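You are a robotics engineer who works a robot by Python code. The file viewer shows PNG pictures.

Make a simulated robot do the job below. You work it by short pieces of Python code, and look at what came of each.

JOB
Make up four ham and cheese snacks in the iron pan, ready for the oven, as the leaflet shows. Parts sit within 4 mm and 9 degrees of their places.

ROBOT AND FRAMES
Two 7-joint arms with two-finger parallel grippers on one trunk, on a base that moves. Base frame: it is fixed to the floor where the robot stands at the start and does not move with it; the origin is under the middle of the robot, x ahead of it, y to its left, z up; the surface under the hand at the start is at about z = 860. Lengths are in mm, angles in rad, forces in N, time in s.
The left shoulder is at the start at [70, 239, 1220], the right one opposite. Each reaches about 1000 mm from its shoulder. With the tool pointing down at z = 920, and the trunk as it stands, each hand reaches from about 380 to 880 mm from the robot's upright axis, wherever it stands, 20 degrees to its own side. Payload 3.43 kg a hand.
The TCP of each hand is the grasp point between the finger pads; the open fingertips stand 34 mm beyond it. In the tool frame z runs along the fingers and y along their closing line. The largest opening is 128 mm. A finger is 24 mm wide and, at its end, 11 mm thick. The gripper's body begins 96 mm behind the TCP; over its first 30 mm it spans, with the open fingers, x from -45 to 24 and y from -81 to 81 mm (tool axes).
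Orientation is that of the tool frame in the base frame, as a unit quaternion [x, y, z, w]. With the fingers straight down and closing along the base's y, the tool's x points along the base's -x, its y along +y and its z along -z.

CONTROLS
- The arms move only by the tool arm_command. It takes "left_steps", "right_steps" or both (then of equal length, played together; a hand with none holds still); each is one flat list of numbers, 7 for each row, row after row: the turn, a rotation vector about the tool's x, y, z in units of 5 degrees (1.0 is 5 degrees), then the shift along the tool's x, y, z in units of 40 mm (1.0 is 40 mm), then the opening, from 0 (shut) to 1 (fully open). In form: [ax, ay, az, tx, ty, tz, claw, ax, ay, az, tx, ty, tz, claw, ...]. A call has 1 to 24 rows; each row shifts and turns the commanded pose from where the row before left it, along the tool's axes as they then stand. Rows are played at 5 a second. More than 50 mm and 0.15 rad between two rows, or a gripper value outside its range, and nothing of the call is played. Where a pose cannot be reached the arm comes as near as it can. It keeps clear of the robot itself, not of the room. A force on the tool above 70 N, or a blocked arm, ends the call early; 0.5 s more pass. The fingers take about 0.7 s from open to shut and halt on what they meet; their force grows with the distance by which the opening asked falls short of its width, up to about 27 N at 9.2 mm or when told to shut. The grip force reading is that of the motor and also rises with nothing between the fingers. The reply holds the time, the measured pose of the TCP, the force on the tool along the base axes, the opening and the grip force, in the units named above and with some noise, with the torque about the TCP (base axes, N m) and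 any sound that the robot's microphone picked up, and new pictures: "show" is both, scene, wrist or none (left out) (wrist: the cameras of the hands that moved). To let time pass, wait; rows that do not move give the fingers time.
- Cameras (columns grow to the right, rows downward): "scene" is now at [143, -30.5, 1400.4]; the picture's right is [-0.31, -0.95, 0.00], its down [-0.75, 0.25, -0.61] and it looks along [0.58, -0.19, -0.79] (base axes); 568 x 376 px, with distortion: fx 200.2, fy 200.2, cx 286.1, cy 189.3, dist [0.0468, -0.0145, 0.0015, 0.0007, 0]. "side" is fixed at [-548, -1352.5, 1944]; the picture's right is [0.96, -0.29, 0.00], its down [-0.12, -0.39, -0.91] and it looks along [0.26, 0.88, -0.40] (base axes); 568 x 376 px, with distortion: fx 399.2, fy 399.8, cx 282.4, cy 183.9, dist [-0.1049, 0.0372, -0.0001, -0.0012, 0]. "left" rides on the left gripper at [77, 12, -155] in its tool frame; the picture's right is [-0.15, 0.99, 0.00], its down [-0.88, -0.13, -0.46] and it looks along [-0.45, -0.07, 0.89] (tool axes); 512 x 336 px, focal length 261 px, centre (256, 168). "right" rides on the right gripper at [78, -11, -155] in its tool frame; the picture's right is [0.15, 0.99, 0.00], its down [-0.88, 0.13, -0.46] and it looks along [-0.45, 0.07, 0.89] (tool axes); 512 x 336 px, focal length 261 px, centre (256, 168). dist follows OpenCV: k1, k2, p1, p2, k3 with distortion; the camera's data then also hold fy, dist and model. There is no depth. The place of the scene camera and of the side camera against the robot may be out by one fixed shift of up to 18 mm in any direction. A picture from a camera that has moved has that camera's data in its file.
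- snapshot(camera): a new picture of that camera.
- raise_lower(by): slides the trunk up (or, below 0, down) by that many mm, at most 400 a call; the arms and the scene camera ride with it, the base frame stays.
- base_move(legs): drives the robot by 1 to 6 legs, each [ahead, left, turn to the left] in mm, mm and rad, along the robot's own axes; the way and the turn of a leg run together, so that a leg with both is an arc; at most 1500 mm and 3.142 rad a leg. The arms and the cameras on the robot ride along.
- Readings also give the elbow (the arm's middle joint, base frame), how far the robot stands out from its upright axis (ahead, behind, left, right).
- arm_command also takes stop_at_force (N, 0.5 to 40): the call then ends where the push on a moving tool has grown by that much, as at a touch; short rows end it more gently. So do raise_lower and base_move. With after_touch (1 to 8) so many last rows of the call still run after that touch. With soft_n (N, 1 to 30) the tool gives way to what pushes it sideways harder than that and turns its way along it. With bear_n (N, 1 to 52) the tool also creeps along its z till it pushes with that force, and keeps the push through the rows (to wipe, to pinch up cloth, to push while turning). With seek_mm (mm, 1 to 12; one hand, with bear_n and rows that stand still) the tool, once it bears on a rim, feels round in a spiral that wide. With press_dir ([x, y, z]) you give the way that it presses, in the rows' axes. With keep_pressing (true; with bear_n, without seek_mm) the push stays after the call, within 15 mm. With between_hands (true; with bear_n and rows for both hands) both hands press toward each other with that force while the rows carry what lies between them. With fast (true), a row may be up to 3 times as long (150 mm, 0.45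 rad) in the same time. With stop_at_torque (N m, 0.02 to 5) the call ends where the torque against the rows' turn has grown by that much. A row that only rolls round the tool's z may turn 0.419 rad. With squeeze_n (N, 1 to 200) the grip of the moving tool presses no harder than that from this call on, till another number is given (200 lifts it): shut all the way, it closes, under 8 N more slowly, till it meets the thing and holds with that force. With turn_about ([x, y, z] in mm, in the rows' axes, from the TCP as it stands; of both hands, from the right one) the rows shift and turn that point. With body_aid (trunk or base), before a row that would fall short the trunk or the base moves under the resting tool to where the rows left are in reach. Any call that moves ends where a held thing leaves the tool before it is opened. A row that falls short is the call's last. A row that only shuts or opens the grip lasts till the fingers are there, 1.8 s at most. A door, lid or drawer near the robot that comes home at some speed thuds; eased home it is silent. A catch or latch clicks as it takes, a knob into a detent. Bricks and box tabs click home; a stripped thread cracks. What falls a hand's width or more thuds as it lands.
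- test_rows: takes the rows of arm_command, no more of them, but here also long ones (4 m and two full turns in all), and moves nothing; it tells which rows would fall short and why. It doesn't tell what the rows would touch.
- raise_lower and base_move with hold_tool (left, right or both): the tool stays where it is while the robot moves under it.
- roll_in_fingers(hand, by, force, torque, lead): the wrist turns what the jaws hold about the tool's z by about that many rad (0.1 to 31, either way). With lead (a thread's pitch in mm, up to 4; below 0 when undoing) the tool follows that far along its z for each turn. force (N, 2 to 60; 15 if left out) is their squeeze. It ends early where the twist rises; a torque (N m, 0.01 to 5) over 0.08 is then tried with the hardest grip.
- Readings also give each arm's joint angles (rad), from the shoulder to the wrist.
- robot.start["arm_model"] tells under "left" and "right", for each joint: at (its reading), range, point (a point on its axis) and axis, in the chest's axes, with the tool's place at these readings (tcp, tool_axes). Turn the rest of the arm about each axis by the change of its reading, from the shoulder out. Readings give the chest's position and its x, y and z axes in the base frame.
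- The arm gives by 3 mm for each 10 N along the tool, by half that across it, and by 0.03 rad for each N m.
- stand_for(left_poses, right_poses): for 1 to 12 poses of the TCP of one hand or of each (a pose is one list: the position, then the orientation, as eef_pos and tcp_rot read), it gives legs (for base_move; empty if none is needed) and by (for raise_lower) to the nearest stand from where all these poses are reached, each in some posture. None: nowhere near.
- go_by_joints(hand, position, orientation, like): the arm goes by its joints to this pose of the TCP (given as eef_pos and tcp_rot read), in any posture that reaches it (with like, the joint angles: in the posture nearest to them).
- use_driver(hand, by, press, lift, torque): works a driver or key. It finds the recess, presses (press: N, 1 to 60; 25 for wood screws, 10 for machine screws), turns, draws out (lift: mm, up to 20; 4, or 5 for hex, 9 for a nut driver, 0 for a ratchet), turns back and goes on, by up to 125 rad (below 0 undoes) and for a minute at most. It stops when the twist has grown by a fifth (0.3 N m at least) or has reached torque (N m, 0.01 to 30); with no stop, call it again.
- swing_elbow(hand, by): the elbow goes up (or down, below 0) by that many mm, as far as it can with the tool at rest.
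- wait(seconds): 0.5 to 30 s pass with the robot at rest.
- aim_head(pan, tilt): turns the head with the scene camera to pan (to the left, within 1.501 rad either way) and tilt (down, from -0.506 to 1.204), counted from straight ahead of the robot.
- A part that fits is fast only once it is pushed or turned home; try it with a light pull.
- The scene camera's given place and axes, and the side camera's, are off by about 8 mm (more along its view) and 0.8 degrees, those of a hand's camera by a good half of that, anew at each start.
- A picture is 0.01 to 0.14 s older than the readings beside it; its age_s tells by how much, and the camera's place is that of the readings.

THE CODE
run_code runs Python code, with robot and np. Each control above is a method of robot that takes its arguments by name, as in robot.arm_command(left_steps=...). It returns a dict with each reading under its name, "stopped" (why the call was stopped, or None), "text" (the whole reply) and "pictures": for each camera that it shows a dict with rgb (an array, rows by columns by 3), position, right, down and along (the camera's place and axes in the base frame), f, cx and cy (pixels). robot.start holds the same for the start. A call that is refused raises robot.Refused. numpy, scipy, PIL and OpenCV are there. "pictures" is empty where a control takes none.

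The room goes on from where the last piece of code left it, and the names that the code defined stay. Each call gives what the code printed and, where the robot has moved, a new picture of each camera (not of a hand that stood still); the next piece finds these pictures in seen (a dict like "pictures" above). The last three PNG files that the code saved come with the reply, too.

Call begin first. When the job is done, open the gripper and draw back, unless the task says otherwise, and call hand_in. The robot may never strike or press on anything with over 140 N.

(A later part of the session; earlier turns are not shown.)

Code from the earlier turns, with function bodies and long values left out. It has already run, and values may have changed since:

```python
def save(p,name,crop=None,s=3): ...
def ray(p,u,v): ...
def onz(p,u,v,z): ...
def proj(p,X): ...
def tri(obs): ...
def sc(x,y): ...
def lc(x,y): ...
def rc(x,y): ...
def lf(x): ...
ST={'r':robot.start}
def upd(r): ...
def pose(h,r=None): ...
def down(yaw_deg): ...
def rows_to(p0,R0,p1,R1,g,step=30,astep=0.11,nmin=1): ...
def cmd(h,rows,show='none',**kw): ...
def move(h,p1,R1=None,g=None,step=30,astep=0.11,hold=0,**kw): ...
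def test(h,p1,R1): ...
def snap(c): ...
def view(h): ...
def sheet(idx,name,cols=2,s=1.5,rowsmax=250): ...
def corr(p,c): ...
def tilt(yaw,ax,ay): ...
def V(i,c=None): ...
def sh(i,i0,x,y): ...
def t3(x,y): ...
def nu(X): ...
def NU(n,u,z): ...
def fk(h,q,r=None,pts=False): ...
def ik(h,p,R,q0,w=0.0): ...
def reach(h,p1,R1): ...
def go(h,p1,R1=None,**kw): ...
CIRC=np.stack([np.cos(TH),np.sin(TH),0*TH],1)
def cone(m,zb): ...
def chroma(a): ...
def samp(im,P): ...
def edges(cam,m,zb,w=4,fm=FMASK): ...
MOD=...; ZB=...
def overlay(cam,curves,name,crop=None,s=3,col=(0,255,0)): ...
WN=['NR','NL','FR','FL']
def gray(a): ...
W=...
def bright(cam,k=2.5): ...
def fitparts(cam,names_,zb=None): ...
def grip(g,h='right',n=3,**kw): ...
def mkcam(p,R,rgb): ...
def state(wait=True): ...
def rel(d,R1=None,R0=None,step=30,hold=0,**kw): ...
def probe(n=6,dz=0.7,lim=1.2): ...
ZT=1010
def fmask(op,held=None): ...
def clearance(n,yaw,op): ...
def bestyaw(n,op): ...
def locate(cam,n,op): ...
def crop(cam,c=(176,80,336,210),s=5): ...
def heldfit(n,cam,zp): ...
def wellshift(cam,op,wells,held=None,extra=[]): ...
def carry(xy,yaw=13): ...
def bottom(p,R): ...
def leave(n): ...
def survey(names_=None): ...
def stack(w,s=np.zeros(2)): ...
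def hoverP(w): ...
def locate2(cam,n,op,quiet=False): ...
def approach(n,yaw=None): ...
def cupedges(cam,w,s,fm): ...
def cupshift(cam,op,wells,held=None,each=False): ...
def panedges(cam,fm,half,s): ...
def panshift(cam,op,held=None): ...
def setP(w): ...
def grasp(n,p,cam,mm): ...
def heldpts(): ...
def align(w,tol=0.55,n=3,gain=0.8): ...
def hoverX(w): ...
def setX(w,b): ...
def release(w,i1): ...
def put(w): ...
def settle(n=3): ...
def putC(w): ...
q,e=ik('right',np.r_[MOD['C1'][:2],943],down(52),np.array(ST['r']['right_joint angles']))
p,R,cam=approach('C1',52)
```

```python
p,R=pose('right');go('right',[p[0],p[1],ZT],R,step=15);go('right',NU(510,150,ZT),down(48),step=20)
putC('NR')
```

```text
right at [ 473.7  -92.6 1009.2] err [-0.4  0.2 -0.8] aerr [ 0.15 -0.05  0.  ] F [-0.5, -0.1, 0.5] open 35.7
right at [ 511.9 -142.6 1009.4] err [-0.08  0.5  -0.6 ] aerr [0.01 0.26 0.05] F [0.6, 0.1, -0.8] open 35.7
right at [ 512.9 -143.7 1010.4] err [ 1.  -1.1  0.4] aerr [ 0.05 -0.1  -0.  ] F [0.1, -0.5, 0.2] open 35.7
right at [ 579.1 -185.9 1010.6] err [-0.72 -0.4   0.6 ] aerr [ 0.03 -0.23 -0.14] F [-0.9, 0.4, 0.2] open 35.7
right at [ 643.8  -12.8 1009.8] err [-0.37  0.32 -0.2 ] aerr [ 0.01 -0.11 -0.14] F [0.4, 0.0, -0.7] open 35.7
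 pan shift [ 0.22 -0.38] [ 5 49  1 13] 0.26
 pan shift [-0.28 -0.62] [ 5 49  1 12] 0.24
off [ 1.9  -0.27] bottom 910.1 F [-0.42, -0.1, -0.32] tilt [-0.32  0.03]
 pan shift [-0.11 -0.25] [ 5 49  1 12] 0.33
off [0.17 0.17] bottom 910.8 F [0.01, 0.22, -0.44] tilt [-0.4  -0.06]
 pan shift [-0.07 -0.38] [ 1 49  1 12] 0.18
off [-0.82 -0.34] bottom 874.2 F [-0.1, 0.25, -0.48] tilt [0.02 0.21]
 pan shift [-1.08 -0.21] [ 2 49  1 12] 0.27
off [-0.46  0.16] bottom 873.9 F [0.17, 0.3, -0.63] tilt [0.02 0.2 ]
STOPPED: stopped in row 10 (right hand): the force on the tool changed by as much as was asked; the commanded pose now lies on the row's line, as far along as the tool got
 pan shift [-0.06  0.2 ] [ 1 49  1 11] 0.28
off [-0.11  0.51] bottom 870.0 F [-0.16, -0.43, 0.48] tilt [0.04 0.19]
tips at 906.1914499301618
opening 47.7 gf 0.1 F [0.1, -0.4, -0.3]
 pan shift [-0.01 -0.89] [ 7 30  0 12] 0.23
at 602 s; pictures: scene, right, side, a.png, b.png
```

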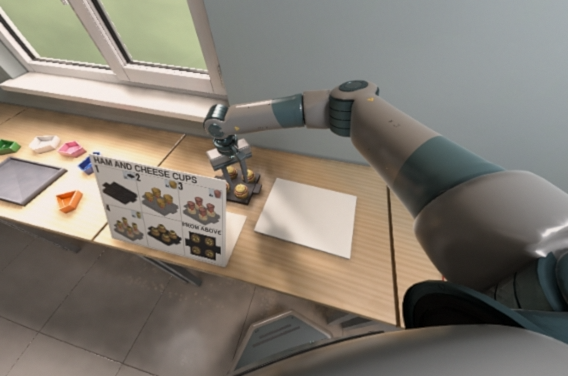

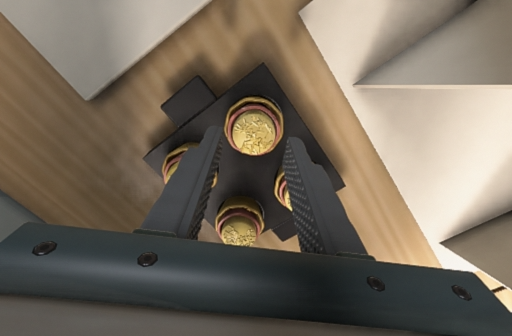

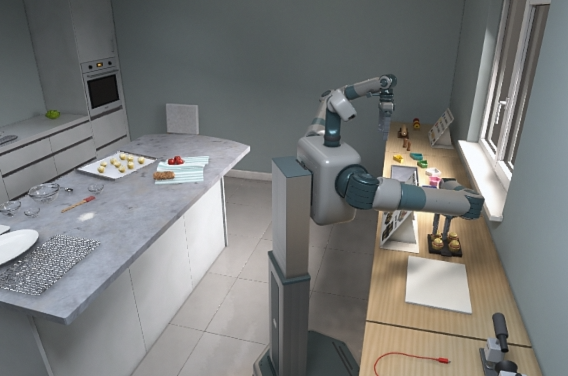

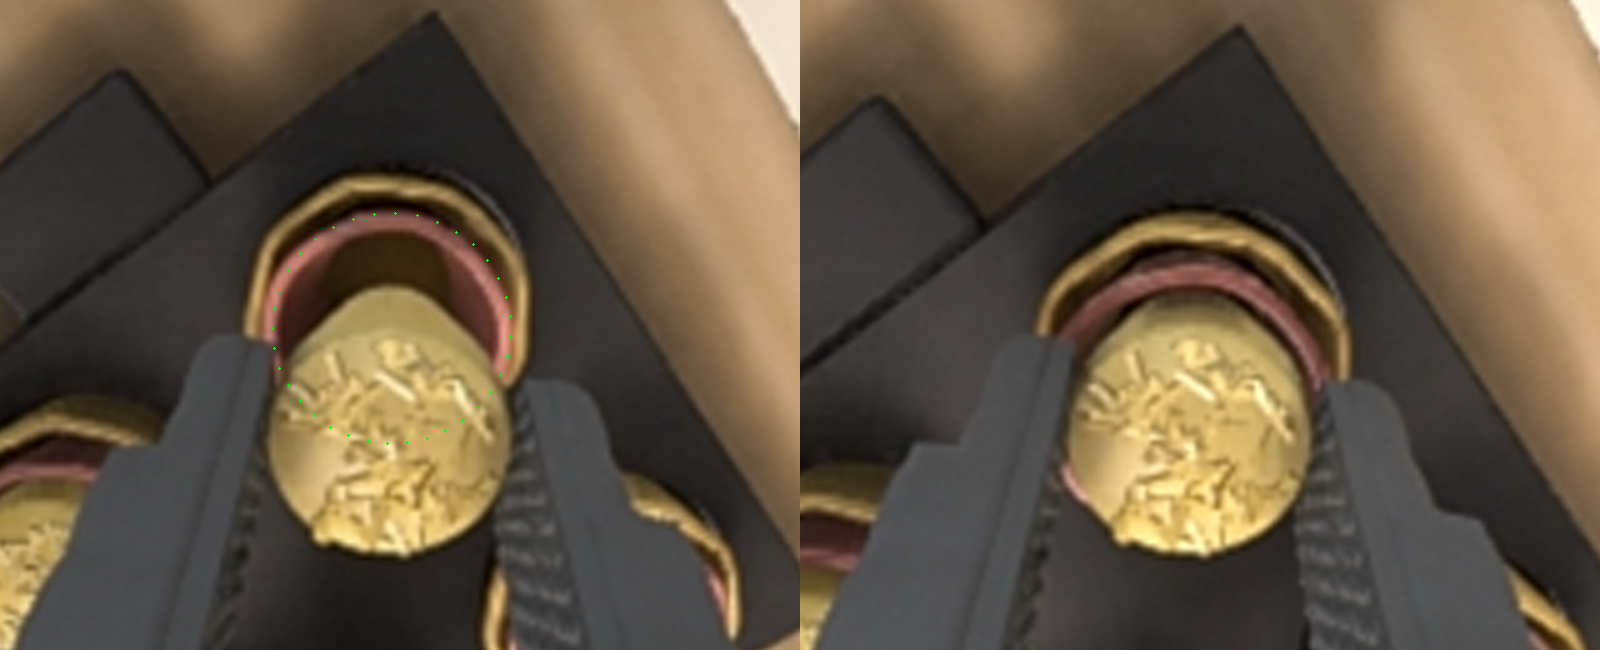

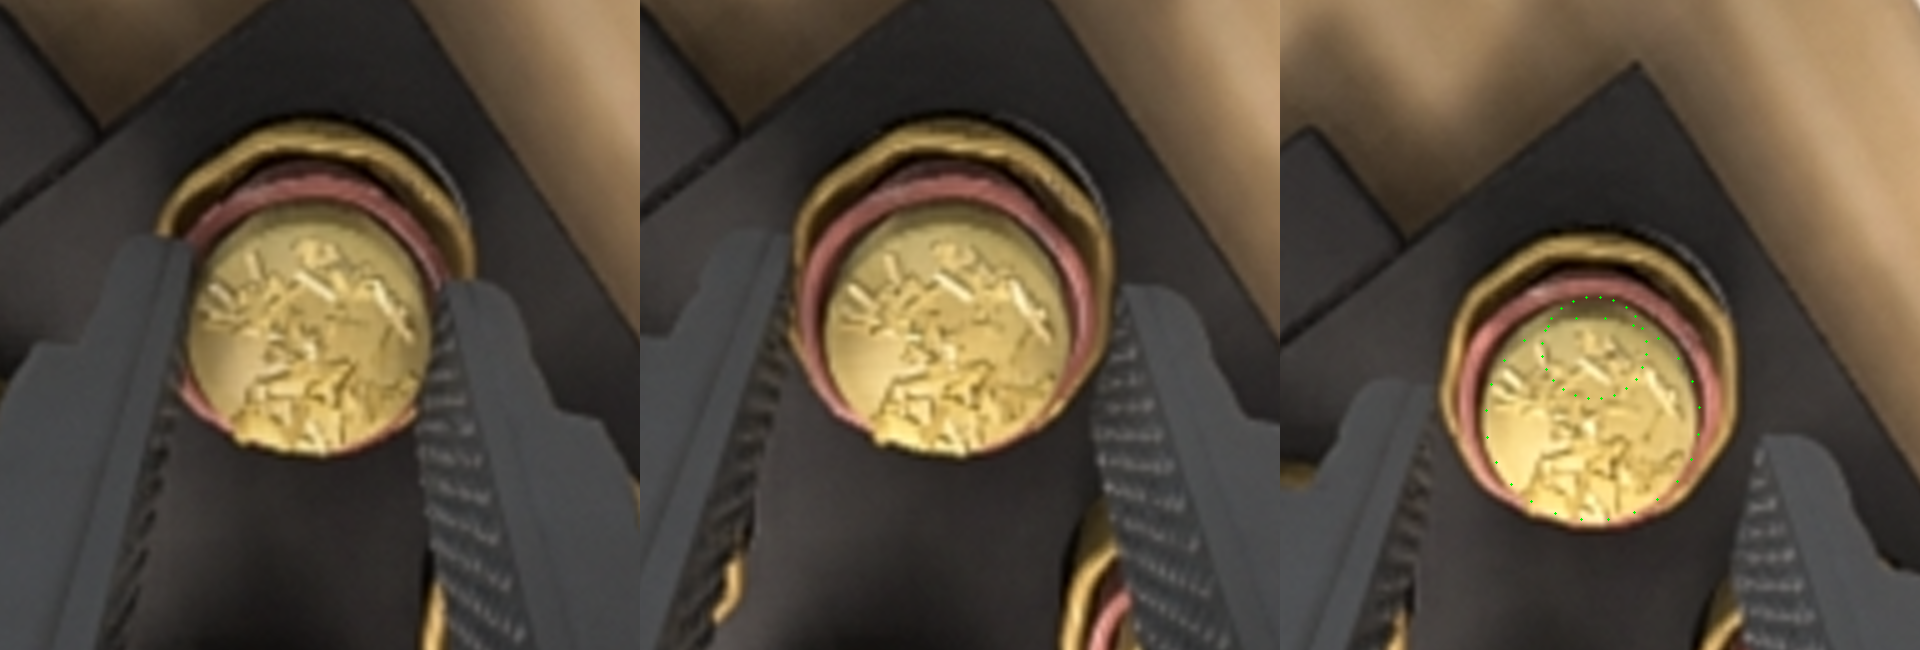

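```python
p,R=pose('right');go('right',[p[0],p[1],1000],R)
go('right',NU(612,374,1000),down(13),g=1.0,hold=4)
def rings(s): return [np.r_[W[w]+s,z]+r_*CIRC[::3] for w in WN for z,r_ in((893,26.2),(902.8,22.2),(911,18.2))]
p,R,cam=state();s=panshift(cam,128)
overlay(cam,rings(s),'a.png',(140,0,390,215),5.5,col=(0,90,255))
go('right',NU(600,200,1010),down(30))
go('right',NU(590,215,985),tilt(35,0,-28))
p,R,cam=state()
overlay(cam,rings(np.array([-.3,-.2])),'b.png',(160,80,370,230),7,col=(0,90,255));
```

```text
right at [ 645.9  -13.3 1001.8] err [ 1.1 -0.3  1.8] aerr [0. 0. 0.] F [-0.6, 0.0, 0.0] open 47.7
right at [717.4  -7.8 998.7] err [ 0.2  -0.59 -1.3 ] aerr [ 0.2   0.25 -0.14] F [-0.1, -0.1, 0.8] open 128.2
 pan shift [-0.22 -0.26] [22 42  2 11] 0.22
right at [ 614.4 -149.4 1010.3] err [-0.4 -1.   0.3] aerr [-0.13 -0.39  0.02] F [-0.7, 0.2, 0.0] open 128.2
right at [ 614.2 -130.   985.6] err [-0.07  0.38  0.6 ] aerr [0.1  0.48 0.09] F [0.4, 0.4, 0.0] open 128.2
at 609 s; pictures: scene, right, side, a.png, b.png
```

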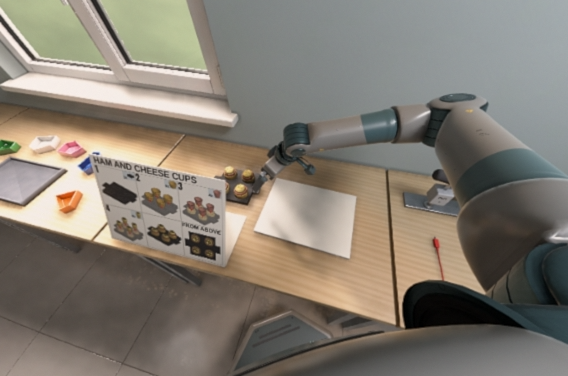

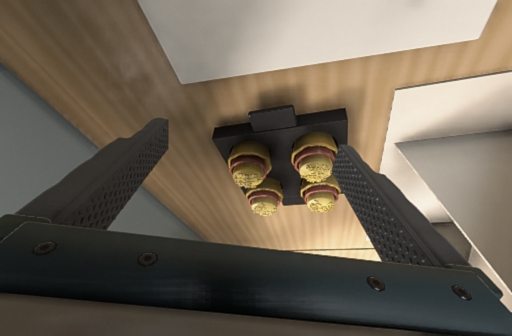

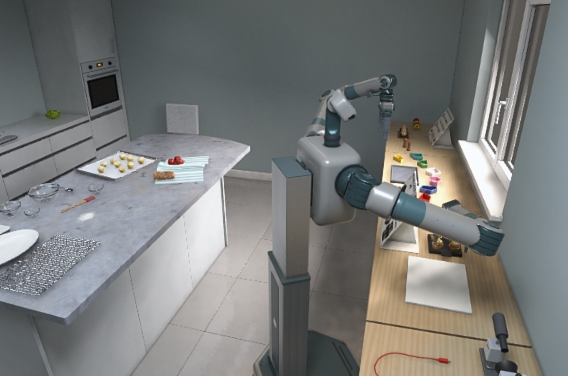

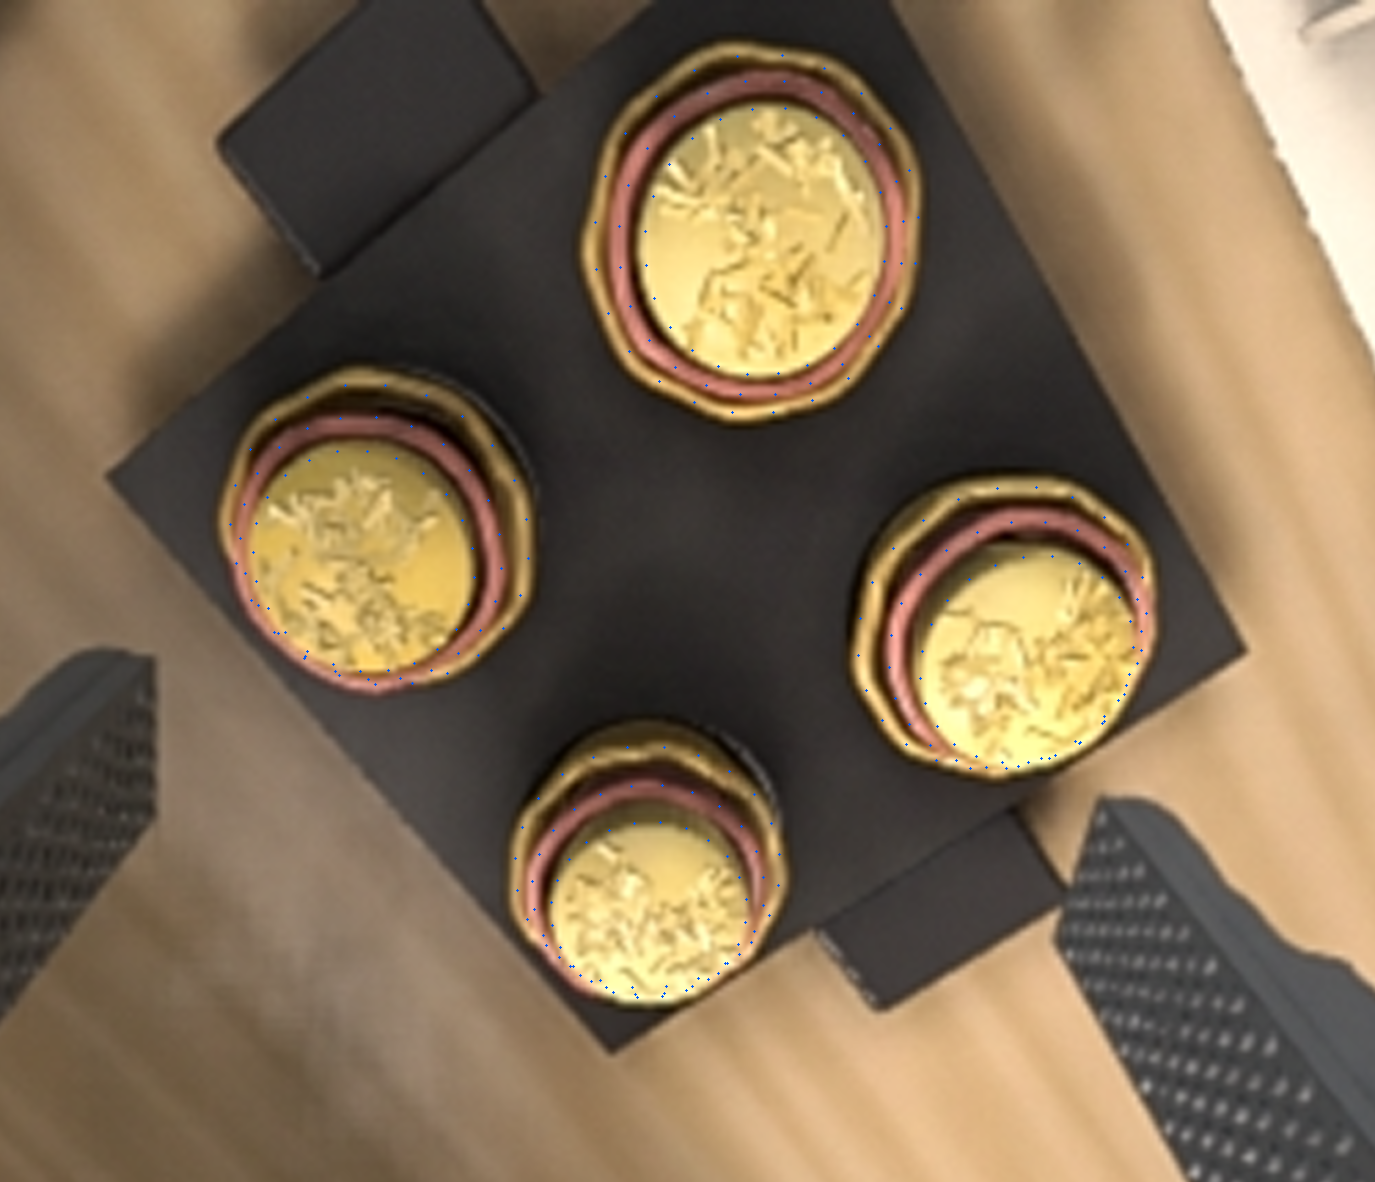

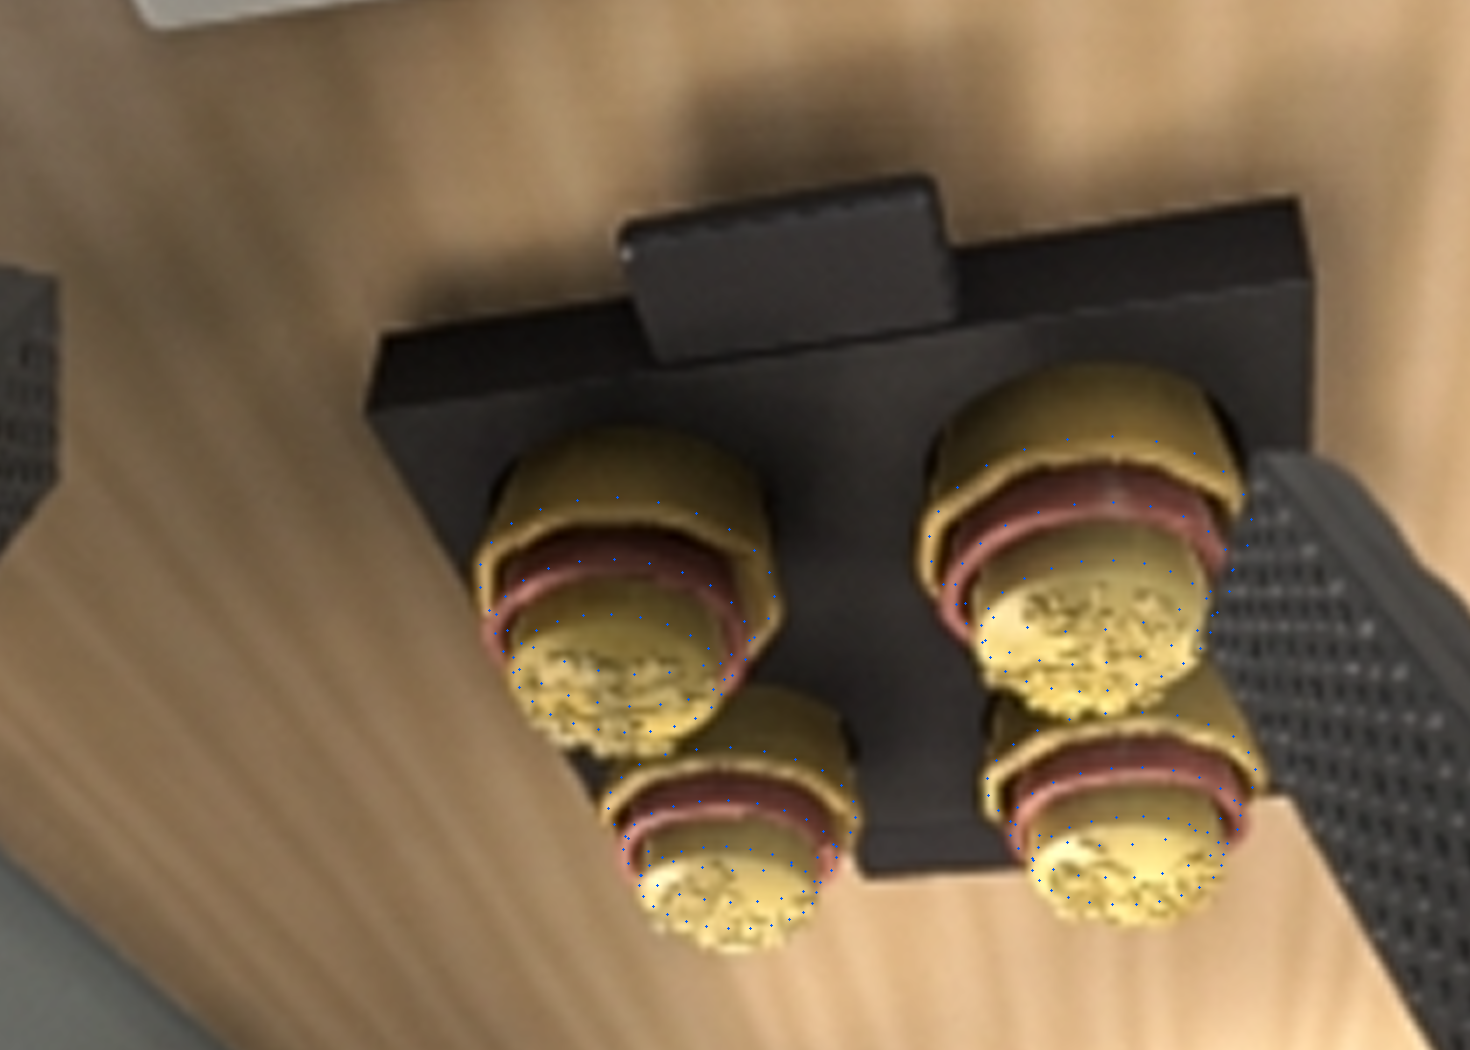

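```python
go('right',NU(590,180,1050),down(15))
go('right',[500,-330,1180],down(0))
r=upd(robot.wait(seconds=3));print(r['text'])
a=snap('scene');save(a,'a.png',(70,130,380,290),5)
```

```text
right at [ 596.1 -159.3 1051.5] err [0.38 0.76 1.5 ] aerr [-0.23 -0.03  0.06] F [0.3, -0.6, 0.8] open 128.2
right at [ 501.3 -330.6 1179.2] err [ 1.3 -0.6 -0.8] aerr [ 0.11 -0.11  0.  ] F [-0.6, -0.4, 0.2] open 128.2
time: 616.0
left_eef_pos: [482.2, 329.7, 1389.7]
left_tcp_rot: [0.173, 0.985, -0.001, -0.001]
left_contact_force: [0.3, 0.3, 0.2]
left_mean force: [0.22, 0.0, -0.04]
left_ft_torque: [0.01, -0.02, 0.01]
left_opening: 128.1
left_gripper_force: 0.1
left_joint angles: [2.094, 0.998, -1.492, 1.934, 2.044, -1.934, 0.688]
left_elbow: [291.0, 582.3, 1490.1]
right_eef_pos: [501.2, -330.3, 1179.3]
right_tcp_rot: [-0.001, 1.0, -0.001, 0.001]
right_contact_force: [-0.3, -0.2, -0.8]
right_mean force: [0.09, 0.07, 0.02]
right_ft_torque: [0.01, 0.0, -0.03]
right_opening: 128.2
right_gripper_force: 0.0
right_joint angles: [1.679, 1.086, -1.539, 2.122, -1.468, 1.653, -2.101]
right_elbow: [297.8, -603.4, 1385.5]
trunk travel left (down, up): [-839.0, 101.0]
robot x, y, heading: [1.6, -1.8, -0.006]
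stands out: [553.0, 299.0, 657.0, 675.0]
chest position: [4.9, 0.6, 1360.7]
chest axes: [[1.0, 0.0, -0.0034], [0.0, 1.0, 0.0001], [0.0034, -0.0001, 1.0]]
head pan, tilt: [-0.316, 0.908]
at 616 s; pictures: scene, right, side, a.png
```

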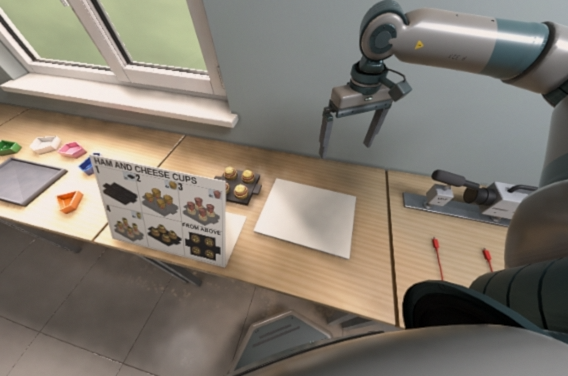

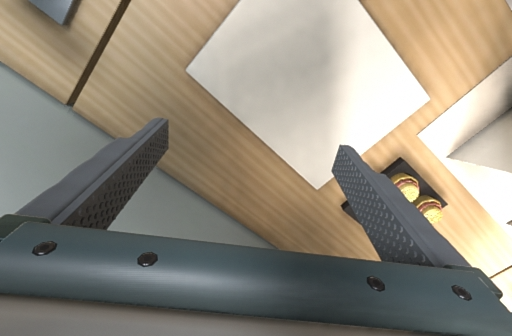

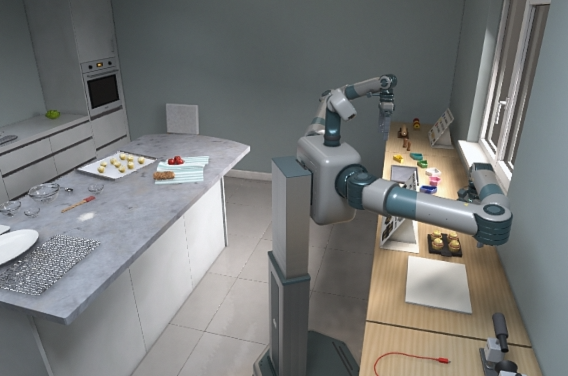

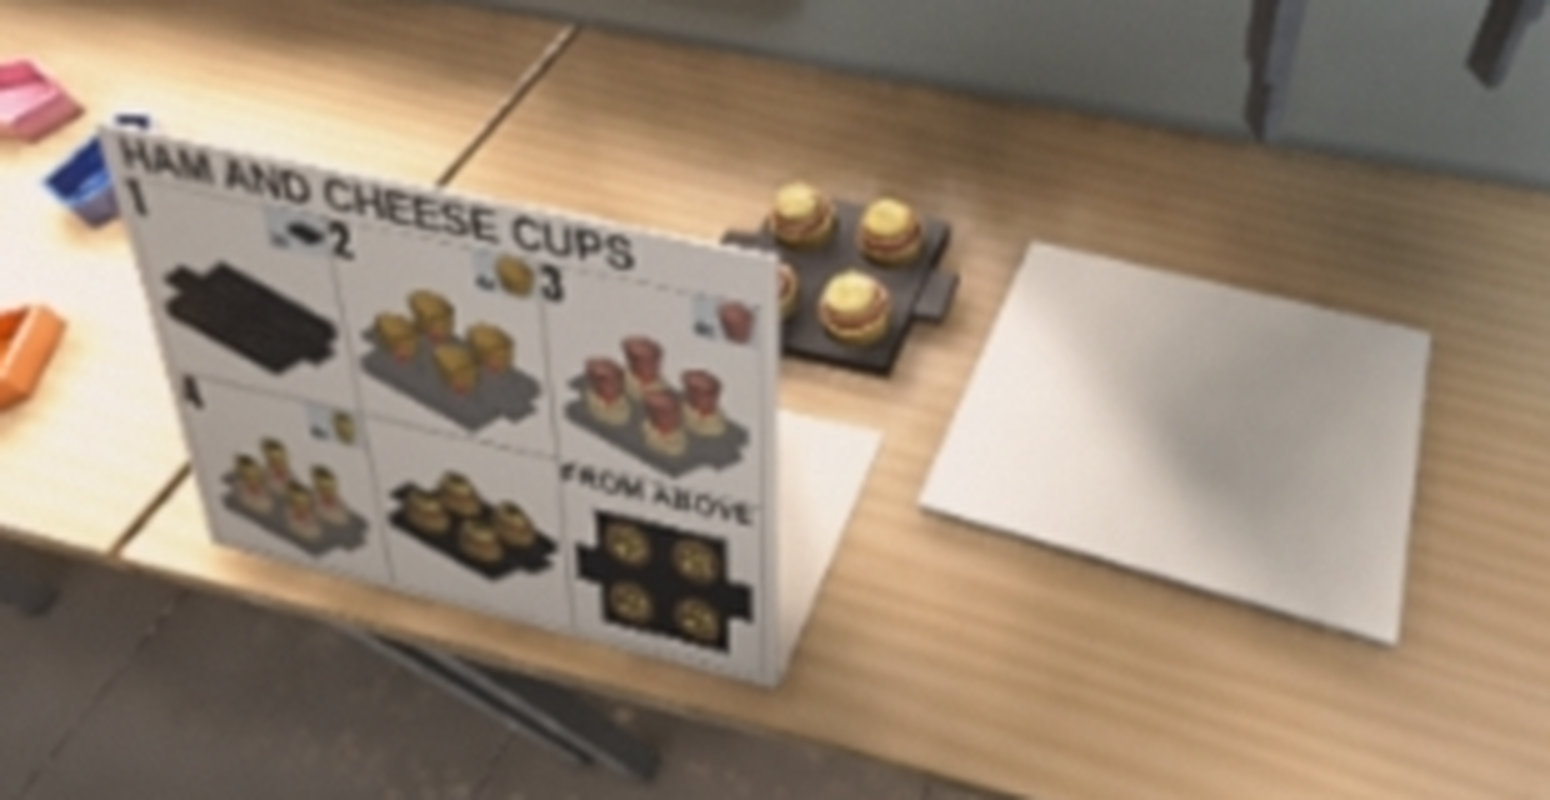

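Request:
hand_in()

```text
Handed in.
```

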